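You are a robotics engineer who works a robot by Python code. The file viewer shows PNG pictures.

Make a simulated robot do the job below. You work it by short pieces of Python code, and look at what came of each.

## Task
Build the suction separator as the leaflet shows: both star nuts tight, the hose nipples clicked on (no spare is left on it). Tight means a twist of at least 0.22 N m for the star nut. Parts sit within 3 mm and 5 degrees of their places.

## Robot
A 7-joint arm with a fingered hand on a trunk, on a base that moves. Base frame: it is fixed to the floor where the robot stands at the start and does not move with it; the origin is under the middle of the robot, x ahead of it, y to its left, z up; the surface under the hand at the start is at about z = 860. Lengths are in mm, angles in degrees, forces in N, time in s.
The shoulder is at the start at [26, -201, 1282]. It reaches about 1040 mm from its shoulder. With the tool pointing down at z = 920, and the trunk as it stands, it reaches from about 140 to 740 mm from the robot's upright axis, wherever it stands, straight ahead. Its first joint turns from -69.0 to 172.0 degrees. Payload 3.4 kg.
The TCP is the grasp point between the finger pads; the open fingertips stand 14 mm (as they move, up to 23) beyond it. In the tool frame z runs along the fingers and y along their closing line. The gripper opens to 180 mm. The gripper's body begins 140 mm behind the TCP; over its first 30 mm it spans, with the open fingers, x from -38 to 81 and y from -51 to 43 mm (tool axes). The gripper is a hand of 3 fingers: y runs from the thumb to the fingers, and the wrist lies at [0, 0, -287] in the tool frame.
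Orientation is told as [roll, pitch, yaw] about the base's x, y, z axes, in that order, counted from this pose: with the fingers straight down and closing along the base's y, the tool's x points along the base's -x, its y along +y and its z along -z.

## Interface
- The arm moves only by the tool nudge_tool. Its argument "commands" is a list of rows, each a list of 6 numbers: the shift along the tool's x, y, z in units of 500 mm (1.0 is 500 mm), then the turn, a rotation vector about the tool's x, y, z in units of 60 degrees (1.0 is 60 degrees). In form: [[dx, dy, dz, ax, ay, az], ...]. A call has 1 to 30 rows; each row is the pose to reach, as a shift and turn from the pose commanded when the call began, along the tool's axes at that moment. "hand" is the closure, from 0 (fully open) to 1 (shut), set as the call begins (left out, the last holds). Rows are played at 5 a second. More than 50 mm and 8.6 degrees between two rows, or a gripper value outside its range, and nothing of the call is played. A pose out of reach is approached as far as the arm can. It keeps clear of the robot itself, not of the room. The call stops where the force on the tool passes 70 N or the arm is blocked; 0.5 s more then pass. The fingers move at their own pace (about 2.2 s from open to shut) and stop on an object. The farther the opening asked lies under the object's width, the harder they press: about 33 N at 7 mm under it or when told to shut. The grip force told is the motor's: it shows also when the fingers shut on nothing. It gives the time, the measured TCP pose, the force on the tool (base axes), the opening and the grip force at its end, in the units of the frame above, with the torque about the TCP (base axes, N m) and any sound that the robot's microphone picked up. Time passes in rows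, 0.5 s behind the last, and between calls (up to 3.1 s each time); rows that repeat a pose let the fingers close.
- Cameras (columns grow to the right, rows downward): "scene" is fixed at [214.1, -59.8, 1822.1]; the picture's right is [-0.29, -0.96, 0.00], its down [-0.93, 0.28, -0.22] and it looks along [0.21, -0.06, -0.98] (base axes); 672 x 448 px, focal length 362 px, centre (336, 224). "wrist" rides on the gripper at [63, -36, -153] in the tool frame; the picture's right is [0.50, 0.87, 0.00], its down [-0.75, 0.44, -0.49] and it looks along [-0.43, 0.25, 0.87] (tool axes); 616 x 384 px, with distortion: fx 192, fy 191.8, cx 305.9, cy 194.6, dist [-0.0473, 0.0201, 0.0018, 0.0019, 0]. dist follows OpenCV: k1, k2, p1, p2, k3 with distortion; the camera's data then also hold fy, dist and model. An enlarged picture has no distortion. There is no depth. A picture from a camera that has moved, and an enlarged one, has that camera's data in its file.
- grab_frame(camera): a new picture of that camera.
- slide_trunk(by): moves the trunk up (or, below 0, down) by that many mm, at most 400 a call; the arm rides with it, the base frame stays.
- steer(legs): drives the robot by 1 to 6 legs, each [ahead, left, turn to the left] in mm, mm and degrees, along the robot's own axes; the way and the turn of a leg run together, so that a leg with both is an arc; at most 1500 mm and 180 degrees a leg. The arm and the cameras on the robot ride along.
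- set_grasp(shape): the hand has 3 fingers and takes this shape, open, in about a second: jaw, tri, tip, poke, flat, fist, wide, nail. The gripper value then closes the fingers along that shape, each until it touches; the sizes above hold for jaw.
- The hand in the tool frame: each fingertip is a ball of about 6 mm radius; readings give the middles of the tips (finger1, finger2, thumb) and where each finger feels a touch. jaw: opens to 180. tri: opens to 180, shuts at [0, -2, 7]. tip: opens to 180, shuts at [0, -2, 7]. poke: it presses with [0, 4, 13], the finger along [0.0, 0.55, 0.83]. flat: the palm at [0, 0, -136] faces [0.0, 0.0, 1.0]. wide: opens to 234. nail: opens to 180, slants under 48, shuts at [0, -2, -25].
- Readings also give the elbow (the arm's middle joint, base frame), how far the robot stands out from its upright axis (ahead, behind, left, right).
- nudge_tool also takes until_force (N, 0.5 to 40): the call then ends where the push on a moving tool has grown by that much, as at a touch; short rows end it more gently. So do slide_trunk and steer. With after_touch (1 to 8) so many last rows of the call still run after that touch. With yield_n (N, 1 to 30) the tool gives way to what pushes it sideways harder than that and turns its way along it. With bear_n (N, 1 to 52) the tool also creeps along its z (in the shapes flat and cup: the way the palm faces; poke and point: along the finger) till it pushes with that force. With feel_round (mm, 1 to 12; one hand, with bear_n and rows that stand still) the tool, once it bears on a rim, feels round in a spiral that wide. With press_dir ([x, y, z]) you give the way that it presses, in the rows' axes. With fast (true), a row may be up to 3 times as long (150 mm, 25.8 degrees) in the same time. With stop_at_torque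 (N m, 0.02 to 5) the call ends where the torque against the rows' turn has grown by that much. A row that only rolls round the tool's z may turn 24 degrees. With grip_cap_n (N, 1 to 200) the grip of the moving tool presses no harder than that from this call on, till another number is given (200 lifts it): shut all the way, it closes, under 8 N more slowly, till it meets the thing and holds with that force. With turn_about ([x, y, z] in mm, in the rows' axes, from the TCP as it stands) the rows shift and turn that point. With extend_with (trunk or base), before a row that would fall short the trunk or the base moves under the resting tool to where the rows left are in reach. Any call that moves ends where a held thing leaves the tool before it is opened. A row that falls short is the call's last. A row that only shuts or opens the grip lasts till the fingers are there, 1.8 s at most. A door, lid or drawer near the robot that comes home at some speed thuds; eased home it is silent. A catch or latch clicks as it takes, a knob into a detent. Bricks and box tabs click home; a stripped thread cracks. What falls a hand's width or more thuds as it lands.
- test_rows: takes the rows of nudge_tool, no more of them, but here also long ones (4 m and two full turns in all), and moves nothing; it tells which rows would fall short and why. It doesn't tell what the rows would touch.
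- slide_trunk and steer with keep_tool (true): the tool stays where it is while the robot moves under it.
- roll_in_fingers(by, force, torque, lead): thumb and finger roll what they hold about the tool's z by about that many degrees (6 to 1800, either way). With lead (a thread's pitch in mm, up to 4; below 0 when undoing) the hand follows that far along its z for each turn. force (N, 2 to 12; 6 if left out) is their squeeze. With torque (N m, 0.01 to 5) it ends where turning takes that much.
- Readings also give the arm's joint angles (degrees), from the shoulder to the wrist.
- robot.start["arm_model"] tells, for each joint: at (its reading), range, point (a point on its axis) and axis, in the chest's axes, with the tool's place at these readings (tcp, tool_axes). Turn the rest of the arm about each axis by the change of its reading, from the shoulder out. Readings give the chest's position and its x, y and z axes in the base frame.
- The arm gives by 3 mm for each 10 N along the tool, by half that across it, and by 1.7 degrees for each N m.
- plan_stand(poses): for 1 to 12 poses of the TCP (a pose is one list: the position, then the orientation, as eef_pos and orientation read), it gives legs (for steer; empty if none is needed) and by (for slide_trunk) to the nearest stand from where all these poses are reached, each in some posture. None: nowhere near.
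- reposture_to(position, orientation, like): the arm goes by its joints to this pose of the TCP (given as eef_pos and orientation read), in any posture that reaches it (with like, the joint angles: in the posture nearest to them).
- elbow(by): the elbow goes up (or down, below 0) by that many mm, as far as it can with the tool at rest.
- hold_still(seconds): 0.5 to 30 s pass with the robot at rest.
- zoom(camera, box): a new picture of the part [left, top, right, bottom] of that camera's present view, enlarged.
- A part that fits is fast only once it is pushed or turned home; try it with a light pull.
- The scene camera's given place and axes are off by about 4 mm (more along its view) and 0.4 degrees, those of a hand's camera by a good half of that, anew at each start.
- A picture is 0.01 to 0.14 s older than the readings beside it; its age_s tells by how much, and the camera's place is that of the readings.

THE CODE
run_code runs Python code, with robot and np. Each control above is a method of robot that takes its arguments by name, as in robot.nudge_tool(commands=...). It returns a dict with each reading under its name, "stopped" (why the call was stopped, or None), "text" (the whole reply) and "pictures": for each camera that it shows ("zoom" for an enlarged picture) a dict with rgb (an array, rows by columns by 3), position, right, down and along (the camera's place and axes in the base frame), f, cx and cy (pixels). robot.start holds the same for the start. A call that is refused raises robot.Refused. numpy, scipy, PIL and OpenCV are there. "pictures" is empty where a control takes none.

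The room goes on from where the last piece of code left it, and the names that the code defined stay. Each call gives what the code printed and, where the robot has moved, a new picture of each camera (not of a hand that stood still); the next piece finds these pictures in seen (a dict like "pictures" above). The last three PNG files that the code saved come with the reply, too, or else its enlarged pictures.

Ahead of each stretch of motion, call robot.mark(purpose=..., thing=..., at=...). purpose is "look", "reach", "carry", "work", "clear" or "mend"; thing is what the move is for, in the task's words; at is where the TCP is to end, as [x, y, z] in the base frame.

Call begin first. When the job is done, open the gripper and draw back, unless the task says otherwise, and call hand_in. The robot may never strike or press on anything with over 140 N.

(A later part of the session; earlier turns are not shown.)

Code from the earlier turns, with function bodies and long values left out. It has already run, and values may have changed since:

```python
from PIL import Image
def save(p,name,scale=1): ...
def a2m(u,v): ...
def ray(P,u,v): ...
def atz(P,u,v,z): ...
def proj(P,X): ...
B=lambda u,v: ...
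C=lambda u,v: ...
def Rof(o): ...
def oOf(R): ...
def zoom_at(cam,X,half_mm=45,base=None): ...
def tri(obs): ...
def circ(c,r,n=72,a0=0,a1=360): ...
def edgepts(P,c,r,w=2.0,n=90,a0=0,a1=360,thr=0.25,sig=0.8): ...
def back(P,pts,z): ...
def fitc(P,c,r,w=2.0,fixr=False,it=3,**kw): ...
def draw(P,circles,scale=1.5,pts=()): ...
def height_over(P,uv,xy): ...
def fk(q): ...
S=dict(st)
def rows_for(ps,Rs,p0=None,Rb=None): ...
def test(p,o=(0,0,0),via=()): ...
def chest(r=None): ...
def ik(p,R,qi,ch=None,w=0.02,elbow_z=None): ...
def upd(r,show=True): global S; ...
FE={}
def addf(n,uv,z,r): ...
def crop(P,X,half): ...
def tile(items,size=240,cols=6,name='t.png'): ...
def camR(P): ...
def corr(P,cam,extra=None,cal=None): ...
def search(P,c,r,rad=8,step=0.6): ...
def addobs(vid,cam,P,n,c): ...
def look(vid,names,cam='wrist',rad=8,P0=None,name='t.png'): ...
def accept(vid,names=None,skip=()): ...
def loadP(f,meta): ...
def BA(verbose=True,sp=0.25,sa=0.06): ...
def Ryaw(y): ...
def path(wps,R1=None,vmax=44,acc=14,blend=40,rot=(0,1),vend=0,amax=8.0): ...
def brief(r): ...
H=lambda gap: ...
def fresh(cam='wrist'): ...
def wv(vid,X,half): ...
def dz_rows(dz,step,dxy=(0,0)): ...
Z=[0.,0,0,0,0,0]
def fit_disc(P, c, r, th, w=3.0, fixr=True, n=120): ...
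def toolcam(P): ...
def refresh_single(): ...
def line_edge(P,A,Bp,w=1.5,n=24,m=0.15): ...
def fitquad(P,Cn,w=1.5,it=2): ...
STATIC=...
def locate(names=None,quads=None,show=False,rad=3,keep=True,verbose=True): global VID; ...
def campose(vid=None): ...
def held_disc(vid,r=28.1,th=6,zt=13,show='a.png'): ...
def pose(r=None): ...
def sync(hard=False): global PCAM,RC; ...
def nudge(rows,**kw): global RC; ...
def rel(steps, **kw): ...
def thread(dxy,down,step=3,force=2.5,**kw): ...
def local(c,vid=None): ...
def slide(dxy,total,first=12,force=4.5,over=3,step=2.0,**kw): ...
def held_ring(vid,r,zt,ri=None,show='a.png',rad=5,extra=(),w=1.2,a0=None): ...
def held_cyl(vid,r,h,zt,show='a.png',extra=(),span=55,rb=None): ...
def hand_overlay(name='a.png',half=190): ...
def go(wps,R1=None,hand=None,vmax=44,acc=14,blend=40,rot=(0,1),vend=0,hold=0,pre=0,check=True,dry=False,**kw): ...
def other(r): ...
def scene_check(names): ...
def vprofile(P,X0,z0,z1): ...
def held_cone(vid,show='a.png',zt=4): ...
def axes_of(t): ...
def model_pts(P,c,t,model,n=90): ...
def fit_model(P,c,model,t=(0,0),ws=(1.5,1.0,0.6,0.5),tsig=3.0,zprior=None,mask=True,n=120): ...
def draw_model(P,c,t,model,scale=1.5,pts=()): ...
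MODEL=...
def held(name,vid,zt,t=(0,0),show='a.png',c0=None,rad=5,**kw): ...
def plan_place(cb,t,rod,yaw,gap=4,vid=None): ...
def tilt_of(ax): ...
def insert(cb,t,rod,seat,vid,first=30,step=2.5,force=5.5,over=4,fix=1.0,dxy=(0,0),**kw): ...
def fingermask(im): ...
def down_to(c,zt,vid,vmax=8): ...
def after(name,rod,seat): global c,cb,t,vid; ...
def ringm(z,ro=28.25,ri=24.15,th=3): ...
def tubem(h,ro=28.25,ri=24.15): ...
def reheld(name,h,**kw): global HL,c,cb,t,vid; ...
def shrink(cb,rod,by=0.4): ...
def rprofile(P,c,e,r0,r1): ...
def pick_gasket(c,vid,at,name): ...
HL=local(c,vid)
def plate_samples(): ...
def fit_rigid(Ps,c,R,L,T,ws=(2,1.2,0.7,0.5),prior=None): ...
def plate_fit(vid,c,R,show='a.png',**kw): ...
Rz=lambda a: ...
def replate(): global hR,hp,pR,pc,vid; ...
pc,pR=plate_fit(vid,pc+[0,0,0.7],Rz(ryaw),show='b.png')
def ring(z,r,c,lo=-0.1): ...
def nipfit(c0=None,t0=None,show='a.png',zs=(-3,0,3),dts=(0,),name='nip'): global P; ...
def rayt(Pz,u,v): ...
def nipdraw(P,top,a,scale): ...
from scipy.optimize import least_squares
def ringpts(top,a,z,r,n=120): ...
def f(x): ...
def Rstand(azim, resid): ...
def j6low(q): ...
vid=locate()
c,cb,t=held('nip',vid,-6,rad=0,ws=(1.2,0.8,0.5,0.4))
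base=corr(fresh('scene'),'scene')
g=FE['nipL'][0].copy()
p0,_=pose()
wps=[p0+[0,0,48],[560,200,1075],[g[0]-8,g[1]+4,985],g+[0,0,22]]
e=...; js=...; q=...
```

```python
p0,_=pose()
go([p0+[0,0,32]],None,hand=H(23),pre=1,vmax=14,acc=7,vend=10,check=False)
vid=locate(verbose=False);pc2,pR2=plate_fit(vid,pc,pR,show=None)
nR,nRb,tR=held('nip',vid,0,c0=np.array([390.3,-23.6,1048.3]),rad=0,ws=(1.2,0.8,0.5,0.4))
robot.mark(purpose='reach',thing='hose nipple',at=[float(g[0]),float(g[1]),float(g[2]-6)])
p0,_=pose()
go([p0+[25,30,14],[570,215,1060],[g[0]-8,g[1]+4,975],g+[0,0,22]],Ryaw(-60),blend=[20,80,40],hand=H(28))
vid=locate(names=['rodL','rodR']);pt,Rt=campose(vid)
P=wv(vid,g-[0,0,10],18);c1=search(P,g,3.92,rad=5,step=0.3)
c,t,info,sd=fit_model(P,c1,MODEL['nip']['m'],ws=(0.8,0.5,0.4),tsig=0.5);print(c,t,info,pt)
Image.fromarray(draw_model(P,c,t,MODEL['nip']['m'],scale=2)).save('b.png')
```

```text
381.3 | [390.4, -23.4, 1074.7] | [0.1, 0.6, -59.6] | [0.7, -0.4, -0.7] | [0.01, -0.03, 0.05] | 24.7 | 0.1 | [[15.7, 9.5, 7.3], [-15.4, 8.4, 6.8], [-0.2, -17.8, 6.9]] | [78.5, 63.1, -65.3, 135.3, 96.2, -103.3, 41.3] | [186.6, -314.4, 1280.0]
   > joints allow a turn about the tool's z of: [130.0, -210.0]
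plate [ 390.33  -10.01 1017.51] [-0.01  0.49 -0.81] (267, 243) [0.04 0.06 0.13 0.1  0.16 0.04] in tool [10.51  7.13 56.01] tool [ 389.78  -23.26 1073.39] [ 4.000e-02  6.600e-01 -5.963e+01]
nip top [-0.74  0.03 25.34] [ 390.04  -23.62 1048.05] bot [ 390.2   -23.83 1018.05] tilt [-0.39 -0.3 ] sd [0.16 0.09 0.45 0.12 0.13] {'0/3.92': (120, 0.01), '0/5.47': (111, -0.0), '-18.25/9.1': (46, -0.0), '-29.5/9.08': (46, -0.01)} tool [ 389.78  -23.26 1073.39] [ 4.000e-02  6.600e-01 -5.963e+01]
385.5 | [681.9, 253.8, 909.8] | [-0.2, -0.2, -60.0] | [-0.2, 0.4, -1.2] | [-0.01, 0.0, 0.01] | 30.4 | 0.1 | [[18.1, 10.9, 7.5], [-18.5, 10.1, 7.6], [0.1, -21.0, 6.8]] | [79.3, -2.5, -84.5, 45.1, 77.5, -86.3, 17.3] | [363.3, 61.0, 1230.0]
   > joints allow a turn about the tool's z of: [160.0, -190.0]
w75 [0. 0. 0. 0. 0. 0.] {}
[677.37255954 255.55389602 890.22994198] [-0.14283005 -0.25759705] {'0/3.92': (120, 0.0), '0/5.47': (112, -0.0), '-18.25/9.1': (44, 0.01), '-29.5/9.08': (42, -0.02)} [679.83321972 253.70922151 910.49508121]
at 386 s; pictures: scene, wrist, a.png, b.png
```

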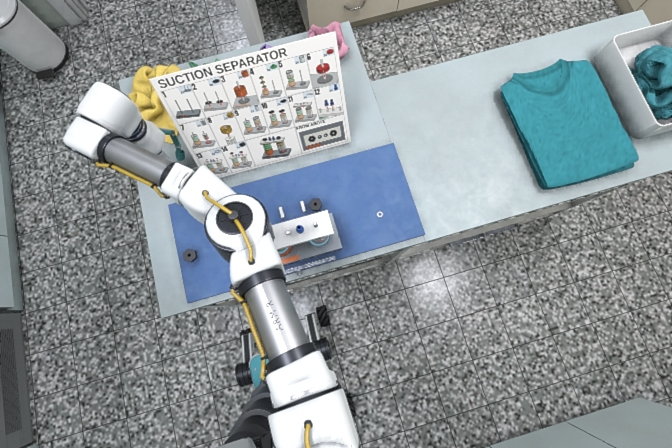

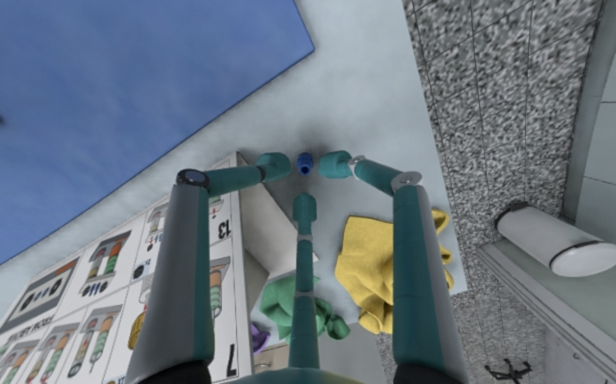

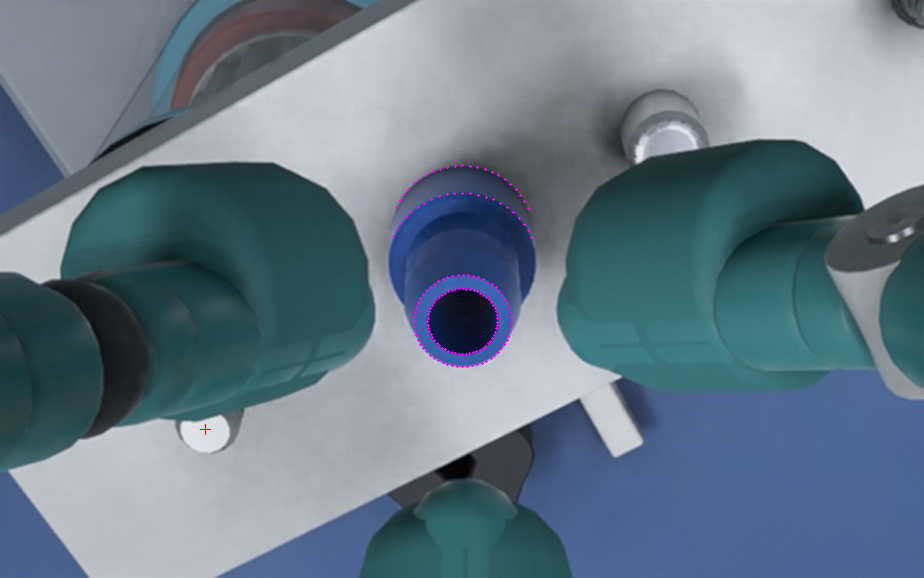

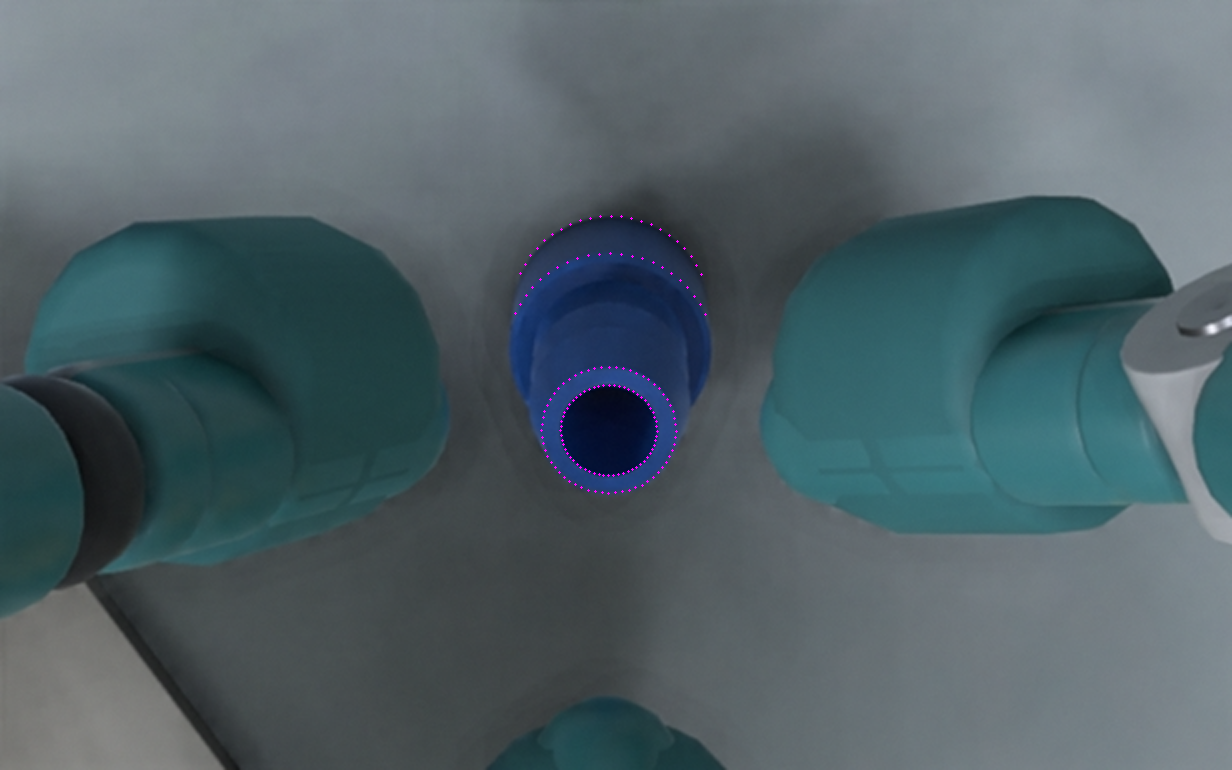

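```python
g=c.copy();g[2]=890.0
down_to(g,-6.2,vid)
if 'nipL' in STATIC:STATIC.remove('nipL')
nudge([Z,Z,Z,Z],hand=H(3),grip_cap_n=5)
vid=locate()
c,cb,t=held('nip',vid,-6.5,rad=0,ws=(1.5,0.8,0.5,0.4))
```

```text
387.1 | [677.0, 255.7, 883.4] | [-0.2, -0.1, -60.0] | [0.6, 0.4, 1.2] | [-0.01, 0.01, 0.01] | 30.4 | 0.1 | [[18.1, 10.9, 7.5], [-18.5, 10.1, 7.6], [0.1, -21.0, 6.8]] | [77.1, -3.2, -84.9, 43.7, 76.2, -84.3, 16.9] | [360.7, 67.7, 1214.5]
   > joints allow a turn about the tool's z of: [160.0, -190.0]
389.2 | [677.1, 255.4, 883.5] | [-0.2, -0.2, -60.0] | [-0.2, -0.1, 1.1] | [0.04, -0.04, 0.01] | 12.1 | 3.7 | [[8.2, 5.3, 6.5], [-10.9, 6.6, 6.6], [0.5, -10.7, 7.5]] | [77.1, -3.2, -84.9, 43.7, 76.2, -84.3, 16.9] | [360.7, 67.7, 1214.5]
   > mean force: [-0.06, 0.0, 0.42]
   > touch: [[4.8, 2.8, 7.9], [-8.0, 4.0, 7.6], [-0.2, -6.6, 6.9]]
   > joints allow a turn about the tool's z of: [160.0, -190.0]
w76 [0. 0. 0. 0. 0. 0.] {}
nip top [-0.24 -0.06 -8.47] [677.15 256.37 891.96] bot [676.39 256.29 861.97] tilt [-0.14  1.45] sd [0.36 0.21 0.81 0.66 0.5 ] {'0/3.92': (38, 0.03), '0/5.47': (38, -0.01), '-18.25/9.1': (0, None), '-29.5/9.08': (10, 0.04)} tool [677.06 256.59 883.49] [-1.900e-01 -1.000e-02 -5.992e+01]
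at 389 s; pictures: scene, wrist, a.png
```

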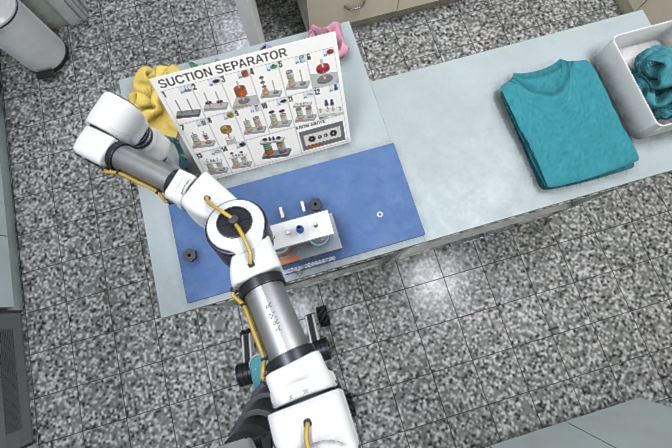

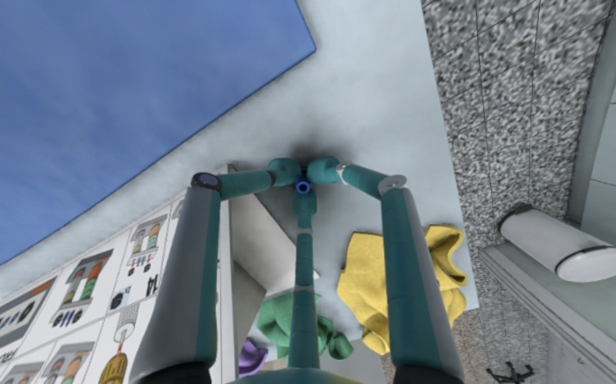

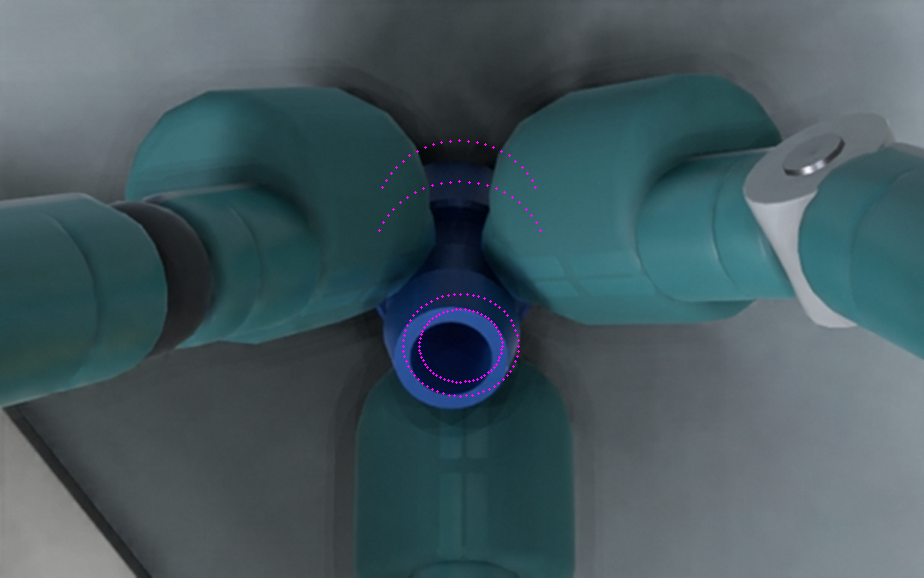

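```python
pt,Rt=campose(vid);P=wv(vid,pt,18)
c1=search(P,pt+Rt@[0,0,-6.5],3.92,rad=4,step=0.3)
c,cb,t=held('nip',vid,0,c0=c1,rad=0,ws=(1.0,0.8,0.5,0.4))
```

```text
nip top [-2.52  0.16 -7.09] [678.48 254.5  890.58] bot [678.69 254.19 860.59] tilt [-0.59 -0.41] sd [0.17 0.11 0.4  0.62 0.39] {'0/3.92': (120, -0.01), '0/5.47': (100, 0.0), '-18.25/9.1': (9, 0.08), '-29.5/9.08': (4, -0.24)} tool [677.06 256.59 883.49] [-1.900e-01 -1.000e-02 -5.992e+01]
at 389 s; pictures: a.png
```

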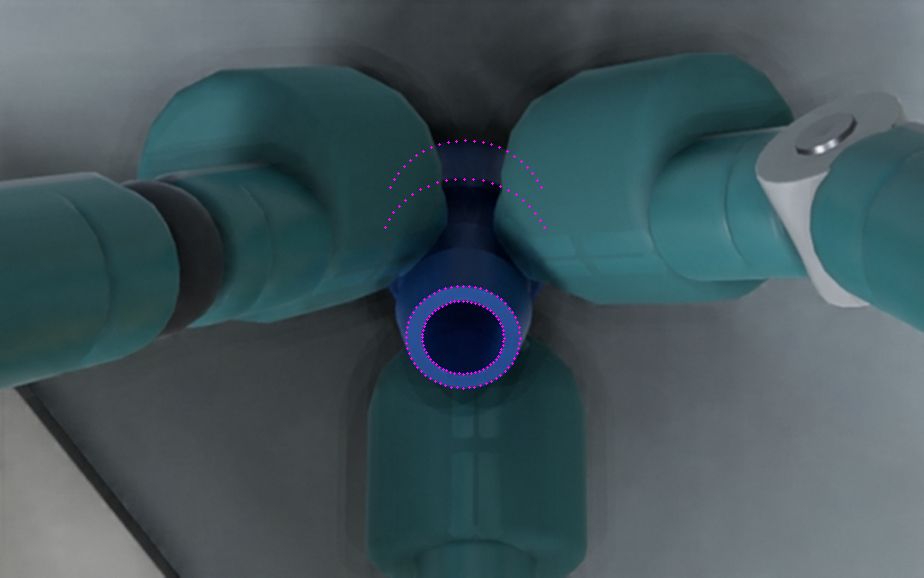

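```python
pegL=nR+[0.4,28.0,0];pegL[2]=1027.8
FE['nip1']=[nR.copy(),3.92];STATIC.append('nip1')
tg,R1,(hb,ax)=plan_place(cb,t,pegL,-60,gap=5,vid=vid);print(tg,oOf(R1))
robot.mark(purpose='carry',thing='hose nipple',at=[float(tg[0]),float(tg[1]),float(tg[2]-15)])
p0,_=pose()
go([p0+[-6,4,80],[565,215,1065],[tg[0]+3,tg[1]+2,1090],tg+[0.8,0,0]],R1,blend=[40,80,20],vmax=42)
reheld('nip',30,rad=0,ws=(1.2,0.8,0.5,0.4));print('offset',(pegL-cb).round(2))
```

```text
[ 388.94116265    6.53760033 1055.74023165] [ -0.17605315   0.66894086 -60.        ]
393.5 | [390.0, 8.2, 1056.8] | [-0.2, 0.5, -60.4] | [0.1, -0.4, 0.5] | [0.0, -0.01, -0.03] | 12.6 | 5.3 | [[6.7, 3.9, 7.4], [-11.0, 6.8, 6.0], [0.6, -10.2, 6.9]] | [82.6, 59.7, -72.9, 136.0, 94.7, -100.0, 46.5] | [208.1, -301.8, 1284.1]
   > touch: [[2.7, 4.1, 6.8], [-7.7, 4.4, 6.7], [-1.2, -6.8, 7.1]]
   > joints allow a turn about the tool's z of: [120.0, -210.0]
w77 [-0.12 -0.04 -0.02  0.   -0.01  0.  ] {'nip1': 0.0}
nip top [-2.55  1.29 -6.98] [ 391.32    6.46 1062.8 ] bot [ 390.29    5.4  1032.84] tilt [-2.02  1.98] sd [0.18 0.11 0.42 0.59 0.4 ] {'0/3.92': (120, -0.01), '0/5.47': (89, 0.0), '-18.25/9.1': (9, 0.01), '-29.5/9.08': (13, -0.06)} tool [ 388.89    8.08 1055.85] [ -0.23   0.55 -60.45]
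offset [ 0.15 -1.03 -5.04]
at 394 s; pictures: scene, wrist, a.png
```

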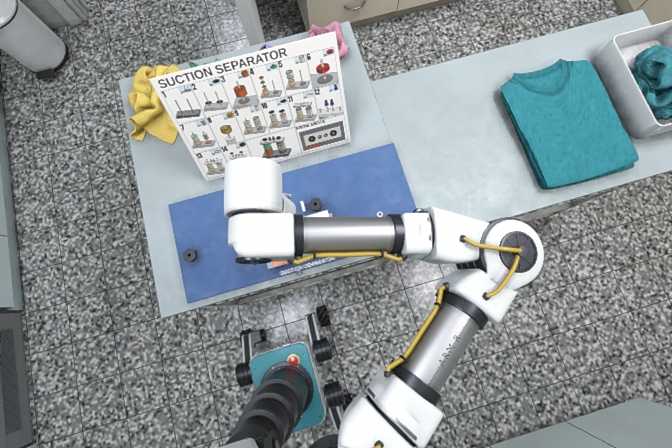

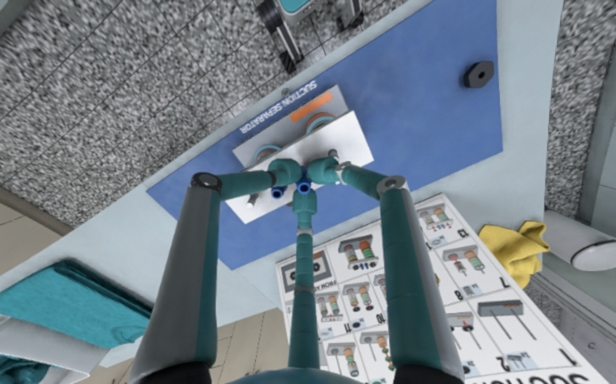

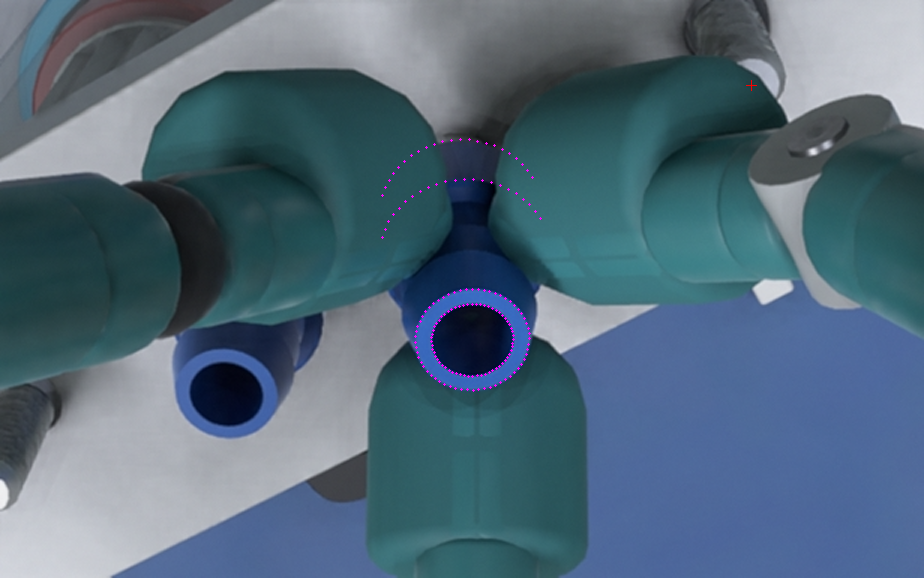

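```python
robot.mark(purpose='work',thing='hose nipple',at=[389,7,1041])
pt,Rt=campose(vid);p0,Rb=pose()
Rd=axes_of(np.array(t)*0.5).T;R1=Rd@Rb
d=np.array([pegL[0],pegL[1]+0.2,cb[2]])-(pt+Rd@(cb-pt));print(d)
zs=(0.5,2,4,6,8,10,12,14,15.5,17,18)
r=nudge(rows_for([p0+d-[0,0,z] for z in zs],[R1]*len(zs)),until_force=7)
reheld('nip',30,rad=2,ws=(1.2,0.8,0.5,0.4));print('offset',(pegL-cb).round(2),'above seat',cb[2]-1018)
```

```text
[-0.24664042 -1.23222501  0.01594252]
396.0 | [390.2, 5.8, 1041.5] | [1.5, 0.9, -60.0] | [0.1, -1.2, 5.6] | [-0.03, -0.04, 0.01] | 13.1 | 5.2 | [[6.9, 3.5, 6.1], [-10.8, 6.4, 5.8], [0.6, -10.2, 6.9]] | [80.3, 61.3, -73.5, 137.2, 91.4, -97.3, 45.3] | [195.2, -305.5, 1276.4]
   > touch: [[3.5, 3.6, 7.5], [-8.7, 4.1, 10.5], [-1.3, -5.3, 7.1]]
   > joints allow a turn about the tool's z of: [120.0, -210.0]
   > heard: snap
w78 [-0.58 -0.5   0.51  0.05 -0.    0.02] {'rodR': 1.1, 'nip1': 1.1}
nip top [-2.7   0.59 -7.61] [ 390.29    4.63 1048.47] bot [ 390.43    4.43 1018.47] tilt [-0.37 -0.26] sd [0.19 0.1  0.42 0.55 0.38] {'0/3.92': (120, -0.01), '0/5.47': (86, 0.0), '-18.25/9.1': (8, 0.05), '-29.5/9.08': (11, -0.04)} tool [ 388.53    6.86 1040.89] [  1.44   0.89 -59.98]
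offset [ 0.01 -0.05  9.33] above seat 0.4669719684748088
at 396 s; pictures: scene, wrist, a.png
```

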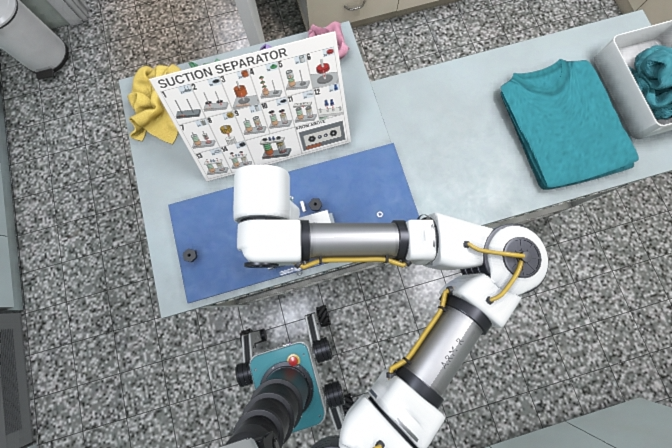

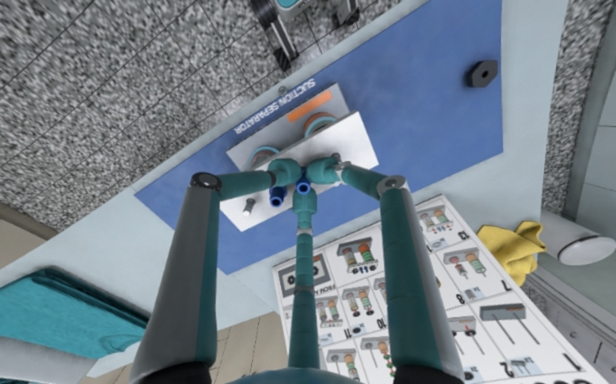

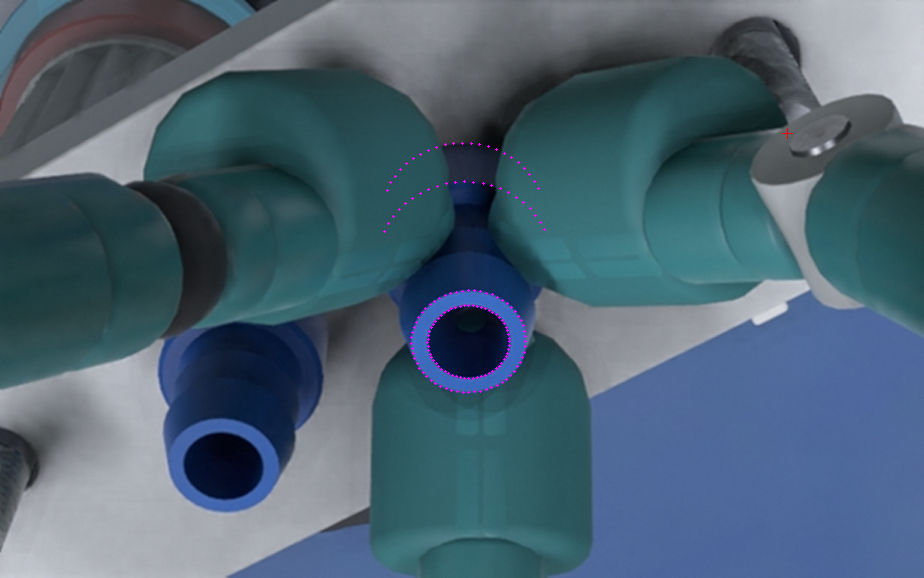

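```python
r=rel([[0,0,2],[0,0,4],[0,0,5.6],[0,0,5.6],[0,0,5.6]])
FEs=STATIC.copy();vid=locate(names=['rodL','rodR','washR']);pt,Rt=campose(vid)
c2,cb2,t2=held('nip',vid,0,c0=pt+Rt@HL,rad=0,ws=(1.5,0.8,0.5,0.4))
pc2,pR2=plate_fit(vid,pc+[0,-.7,1],pR,show=None)
```

```text
397.6 | [390.4, 7.7, 1042.0] | [1.4, 1.0, -60.0] | [0.2, -0.4, -1.9] | [0.01, -0.02, -0.01] | 11.7 | 4.2 | [[6.9, 3.5, 6.1], [-10.8, 6.4, 5.8], [0.3, -9.9, 7.3]] | [80.5, 61.2, -73.3, 137.2, 91.9, -97.5, 45.3] | [197.2, -308.7, 1275.9]
   > mean force: [-0.13, 0.01, -1.23]
   > touch: [[3.5, 2.9, 6.3], [-8.7, 1.7, 9.0], [-0.8, -5.5, 7.7]]
   > joints allow a turn about the tool's z of: [120.0, -210.0]
w79 [ 0.07  0.66 -0.   -0.04  0.02 -0.05] {'rodR': 0.2, 'lab0': 0.6, 'lab1': 0.3, 'lab2': 0.1, 'lab3': 0.1}
nip top [-2.99  0.51 -6.57] [ 390.89    4.35 1048.75] bot [ 390.98    4.38 1018.75] tilt [ 0.05 -0.16] sd [0.18 0.1  0.41 0.49 0.36] {'0/3.92': (120, -0.01), '0/5.47': (91, -0.0), '-18.25/9.1': (10, 0.05), '-29.5/9.08': (11, -0.03)} tool [ 389.03    6.85 1042.22] [  1.25   0.96 -60.04]
plate [ 390.85   -9.53 1017.47] [ 0.15  0.4  -1.35] (299, 268) [0.03 0.04 0.09 0.09 0.13 0.04] in tool [-15.52  -7.14  24.34] tool [ 389.03    6.85 1042.22] [  1.25   0.96 -60.04]
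at 398 s; pictures: scene, wrist, a.png
```

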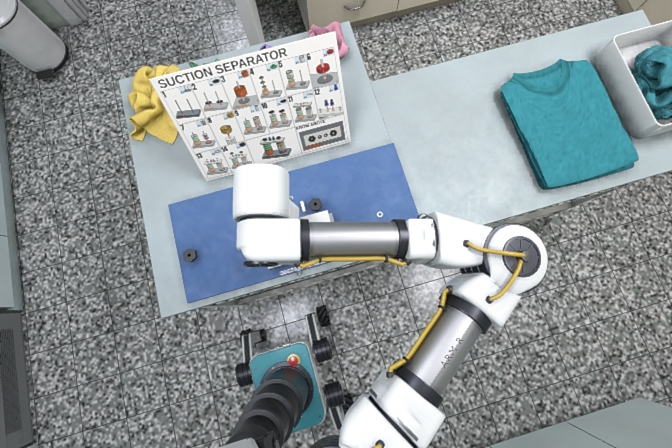

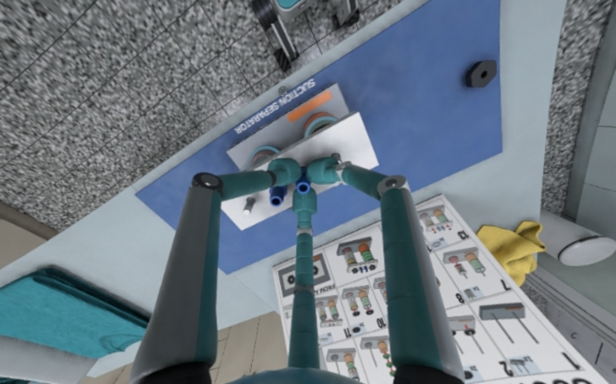

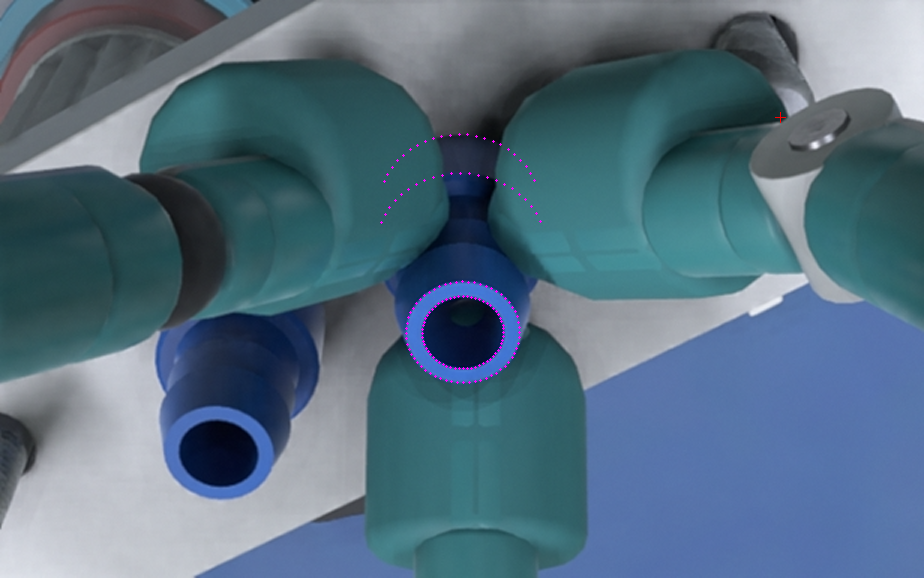

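```python
robot.mark(purpose='clear',thing='hose nipple',at=[391,4.5,1085])
p0,Rb=pose()
ps=[p0+[0.6,-0.8,-1.0],p0+[1.7,-2.2,-0.5],p0+[1.7,-2.2,7],p0+[1.7,-2.2,20],p0+[1.7,-2.2,34],p0+[1.7,-2.2,43]]
nudge(rows_for(ps,[Rb]*len(ps)),hand=H(22))
vid=locate(names=['rodL','rodR','washR']);pt,Rt=campose(vid)
pc2,pR2=plate_fit(vid,pc+[0,-.7,.5],pR,show=None)
nL,_,tL=held('nip',vid,0,c0=np.array([390.5,4.4,1048.3]),rad=0,ws=(1.2,0.8,0.5,0.4),show=None)
nR,_,tR=held('nip',vid,0,c0=nR,rad=0,ws=(1.2,0.8,0.5,0.4),show=None)
print(FE['washF'])
P=wv(vid,FE['washF'][0],14);Q=crop(P,FE['washF'][0],22);save(Q,'a.png',6)
base=corr(fresh('scene'),'scene');P2=corr(zoom_at('scene',FE['washF'][0],20,base=base),'scene');Q2=crop(P2,FE['washF'][0],25);save(Q2,'b.png',8)
```

```text
399.4 | [390.1, 3.9, 1088.1] | [1.4, 1.0, -60.0] | [0.2, 0.3, 0.1] | [-0.03, -0.01, 0.0] | 22.6 | 0.1 | [[15.6, 8.6, 7.3], [-14.9, 9.0, 7.1], [-0.2, -18.3, 7.4]] | [86.5, 61.0, -71.3, 135.9, 98.9, -100.5, 45.5] | [201.2, -305.7, 1298.2]
   > joints allow a turn about the tool's z of: [120.0, -210.0]
w80 [-1.07  0.61  0.44 -0.06 -0.07 -0.05] {'rodL': 0.5, 'rodR': 0.3}
plate [ 390.78   -9.3  1017.18] [-0.29  0.47 -1.39] (268, 226) [0.05 0.05 0.17 0.14 0.18 0.04] in tool [-13.38  -7.71  69.41] tool [ 389.88    4.37 1086.96] [  1.39   0.88 -60.15]
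nip top [-0.74  0.27 39.37] [ 391.01    4.87 1047.6 ] bot [ 391.22    4.66 1017.6 ] tilt [-0.39 -0.4 ] sd [0.17 0.09 0.49 0.12 0.13] {'0/3.92': (120, 0.01), '0/5.47': (113, -0.01), '-18.25/9.1': (44, -0.01), '-29.5/9.08': (45, -0.0)} tool [ 389.88    4.37 1086.96] [  1.39   0.88 -60.15]
nip top [-23.95 -14.37  37.05] [ 389.83  -22.6  1049.21] bot [ 389.26  -23.02 1019.22] tilt [-0.8  1.1] sd [1.92 1.67 5.23 2.87 2.58] {'0/3.92': (28, 0.01), '0/5.47': (38, -0.01), '-18.25/9.1': (0, None), '-29.5/9.08': (0, None)} tool [ 389.88    4.37 1086.96] [  1.39   0.88 -60.15]
[array([320.57249825,   8.87622817, 864.        ]), np.float64(7.631641505019444)]
at 399 s; pictures: scene, wrist, a.png, b.png
```

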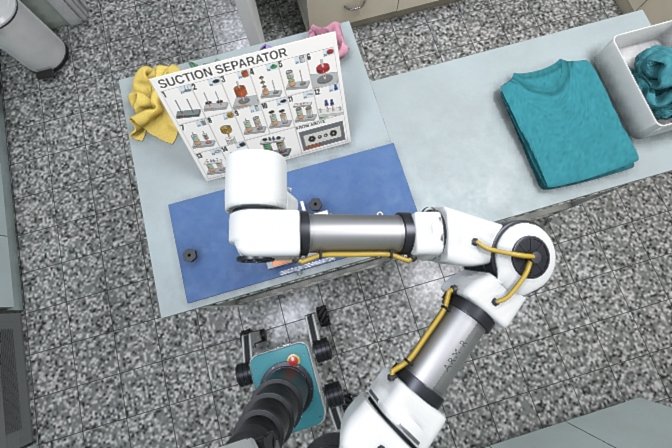

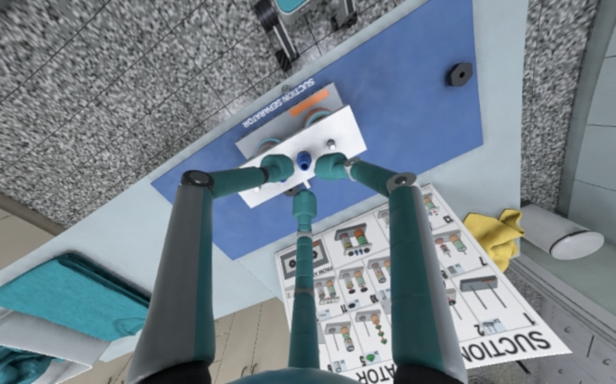

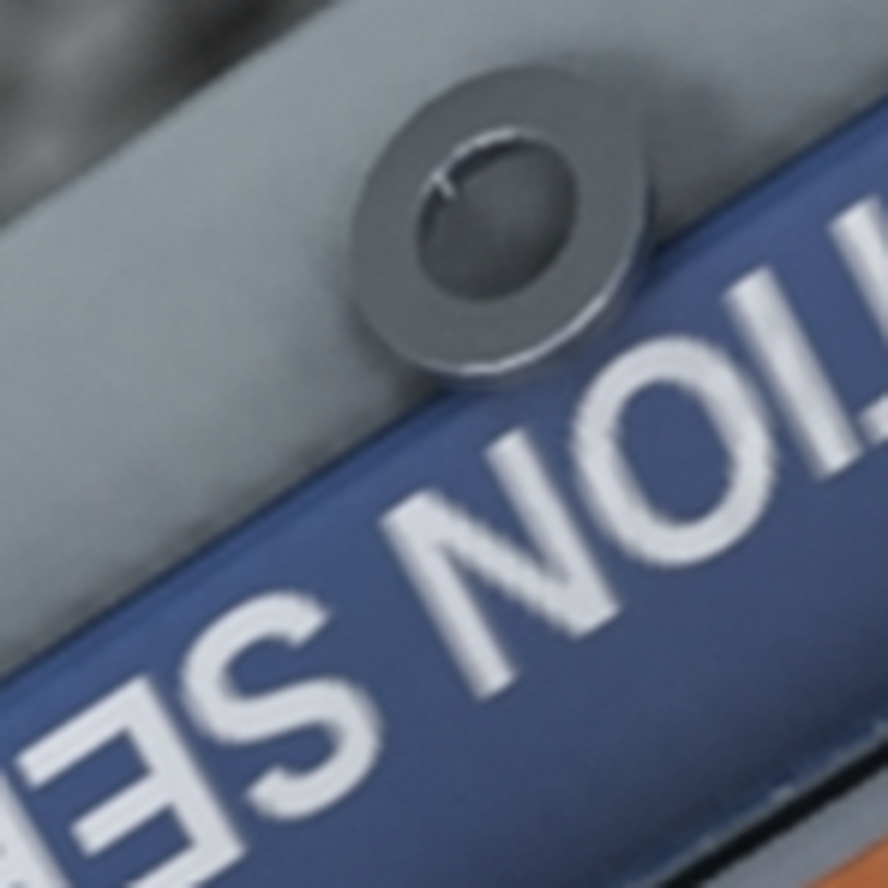

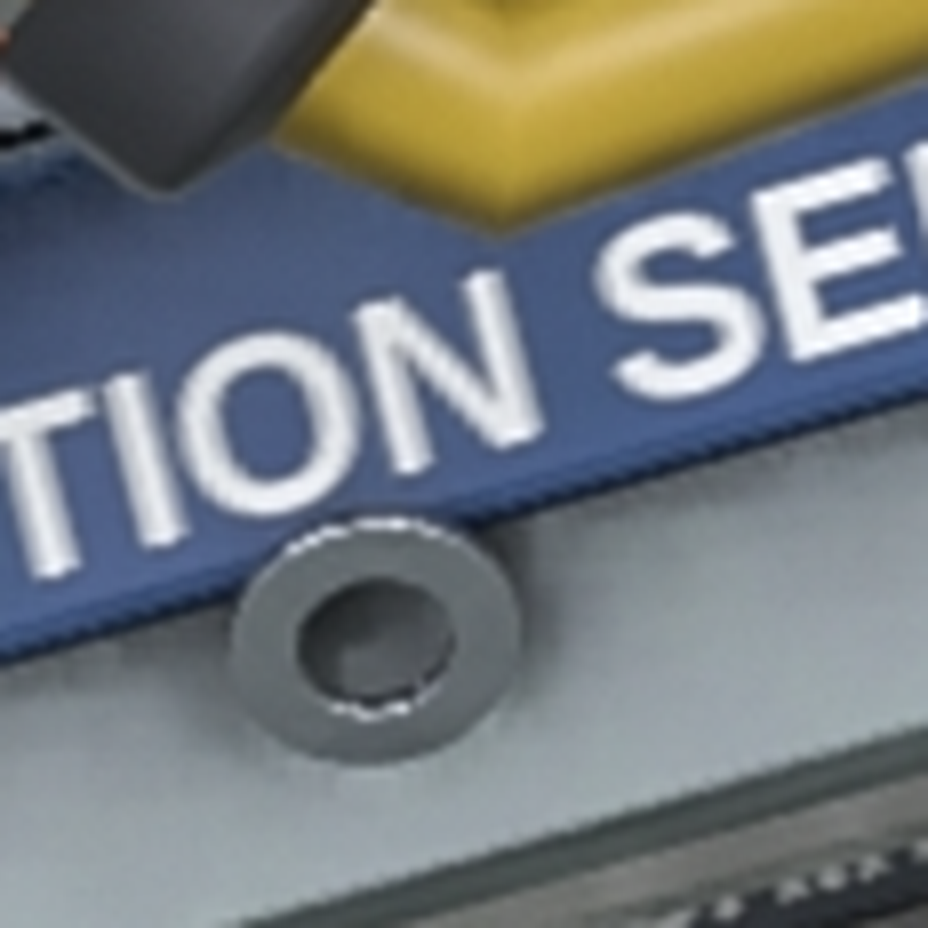

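```python
FE['nip1'][0]=nL-[0.68,28,0];FE['nip2']=[nL.copy(),3.92];STATIC.append('nip2')
def ell(Q,pts,scale):return [((u+.5)/scale-.5,(v+.5)/scale-.5) for u,v in pts]
wo=ell(Q,[(351,270),(372,185),(440,105),(530,66),(600,85),(640,150),(643,225),(605,295),(545,350),(470,373),(390,345)],6)
wi=ell(Q,[(415,235),(440,172),(515,130),(570,165),(577,215),(540,275),(480,300),(432,280)],6)
so=ell(Q2,[(231,655),(255,585),(310,535),(390,517),(470,540),(519,620),(500,695),(440,750),(360,766),(275,735)],8)
si=ell(Q2,[(296,645),(325,595),(390,577),(445,600),(456,645),(425,697),(370,716),(315,692)],8)
def circ3(c,t,r,n=720):
    th=np.linspace(0,2*np.pi,n);return c+np.stack([r*np.cos(th),r*np.sin(th),0*th],1)@axes_of(t).T
def f(x):
    out=[]
    for Pq,pp,r,k in [(Q,wo,x[5],3.1),(Q,wi,x[6],3.1),(Q2,so,x[5],2.25),(Q2,si,x[6],2.25)]:
        uv=proj(Pq,circ3(x[:3],x[3:5],r,360));d=np.diff(uv,axis=0);d/=np.linalg.norm(d,axis=1,keepdims=True)
        for p in pp:
            j=np.argmin(np.linalg.norm(uv[:-1]-p,axis=1));e=np.array(p)-uv[j];out.append((d[j,0]*e[1]-d[j,1]*e[0])/k/0.15)
    return np.r_[out,(x[2]-(860+8*np.sin(np.radians(np.hypot(*x[3:5])))+1.4))/0.3]
s=least_squares(f,[313,17,865.7,0,-33,8,4.3],max_nfev=40);x=s.x;print(x.round(2),s.cost)
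WF,WFt=x[:3].copy(),x[3:5].copy()
X=circ3(WF,WFt,x[5]);print('low',X[X[:,2].argmin()].round(1),'high',X[X[:,2].argmax()].round(1))
for uv in [(0,236),(330,3)]:print('table edge',np.round(atz(Q,uv[0]/6,uv[1]/6,860),1))
for uv in [(0,680),(885,98)]:print('mat edge',np.round(atz(Q,uv[0]/6,uv[1]/6,868),1))
print('base front',np.round(atz(Q,800/6,840/6,888),1))
```

```text
[313.26  16.41 865.1    1.46 -39.46   7.91   4.4 ] 39.60123455798491
low [307.2  16.2 860.1] high [319.4  16.6 870.1]
table edge [301.6  -5.8 860. ]
table edge [301.4  14.1 860. ]
mat edge [318.2 -16.2 868. ]
mat edge [318.7  35.9 868. ]
base front [343.6  16.2 888. ]
at 399 s; pictures: none, as the robot has not moved
```

```python
g=FE['washR'][0].copy();print(g,FE['washR'][1])
robot.mark(purpose='reach',thing='washer',at=[float(g[0]),float(g[1]),870.])
other(robot.set_grasp(shape='nail'))
p0,_=pose()
go([[398,-120,1092],[g[0],g[1]+10,1010],[g[0],g[1],897]],Ryaw(0),hand=H(26),blend=[60,50],vmax=34,rot=(0,0.8))
vid=locate()
P=wv(vid,g,40);Image.fromarray(draw(P,[(g,4.3),(g,8)],2)).save('a.png')
```

```text
[ 402.92336772 -234.05466361  869.33859579] 7.969706260272677
400.3 | [390.0, 3.9, 1088.1] | [1.4, 1.0, -60.0] | [0.9, 0.1, 0.5] | [0.0, 0.0, 0.01] | 177.0 | 0.1 | [[81.7, 47.9, 6.9], [-82.4, 48.6, 7.1], [-0.4, -96.2, 6.3]] | [86.4, 60.9, -71.3, 135.9, 98.9, -100.6, 45.5] | [201.2, -305.7, 1298.2]
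   base [-36.7, 214.4, -0.3] chest [-28.7, 208.8, 1303.2] [-411.0, 131.0]
403.4 | [401.9, -235.7, 895.9] | [-0.1, 0.1, -0.3] | [0.8, 0.1, -0.4] | [0.0, 0.01, -0.03] | 26.0 | 0.0 | [[16.6, 9.7, -25.0], [-16.4, 10.4, -24.4], [-0.1, -19.9, -24.5]] | [65.9, 81.9, -82.3, 118.8, 78.4, -77.2, -51.8] | [70.0, -363.5, 1272.5]
   > joints allow a turn about the tool's z of: [220.0, -120.0]
w81 [ 0.44 -0.76 -0.09  0.05  0.03  0.  ] {'washR': 0.2}
at 403 s; pictures: scene, wrist, a.png
```

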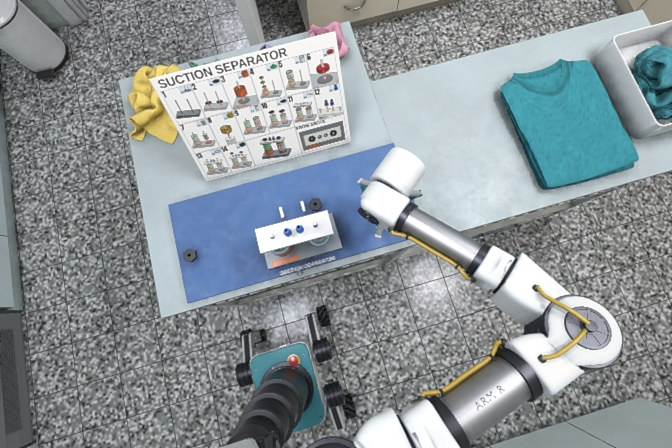

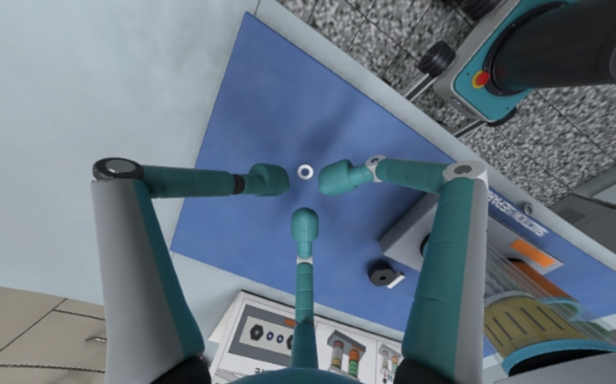

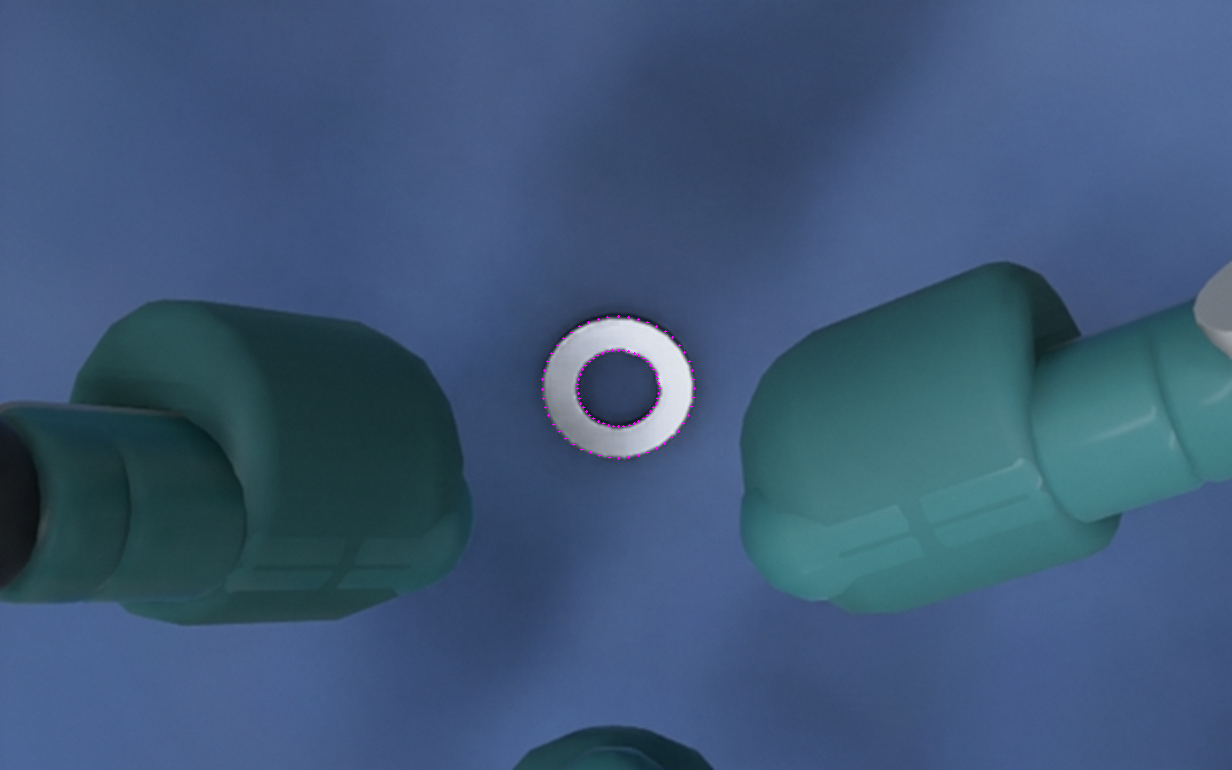

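```python
pt,Rt=campose(vid)
c1,r1,q=fitc(P,g,8.0,w=1.0);c2,r2,q2=fitc(P,g,4.3,w=1.0);print(c1,r1,c2,r2,pt)
tips=np.array(S['fingertips']);m=tips.mean(0);print(m)
p0,_=pose();d=c2-(pt+Rt@[m[0],m[1],-14.0])
go([p0+[d[0],d[1],d[2]*0.45],p0+d],None,vmax=12,acc=5,blend=5,check=False)
vid=locate();pt,Rt=campose(vid);print(pt,Rt.T@(c2-pt))
P=wv(vid,g,25);save(P,'a.png',2)
```

```text
[ 402.96062893 -234.07696995  869.33859579] 7.834903014775669 [ 402.96927193 -234.06859391  869.33859579] 4.426682645980318 [ 401.94630157 -235.42712171  895.4402626 ]
[  0.03333333   0.06666667 -24.63333333]
405.0 | [403.7, -233.2, 856.4] | [-0.1, 0.1, -0.3] | [-0.1, -0.5, 0.0] | [-0.01, -0.04, 0.0] | 26.0 | 0.0 | [[16.6, 9.7, -25.0], [-16.4, 10.4, -24.4], [-0.1, -19.9, -24.5]] | [62.3, 80.0, -84.1, 116.3, 75.1, -72.8, -51.3] | [78.7, -357.7, 1259.9]
   > joints allow a turn about the tool's z of: [220.0, -120.0]
w82 [-1.35  0.63  0.01 -0.04 -0.08 -0.  ] {'washR': 0.3}
[ 403.01952054 -234.25233987  855.45573286] [  0.07346937   0.16665203 -13.88297519]
at 405 s; pictures: scene, wrist, a.png
```

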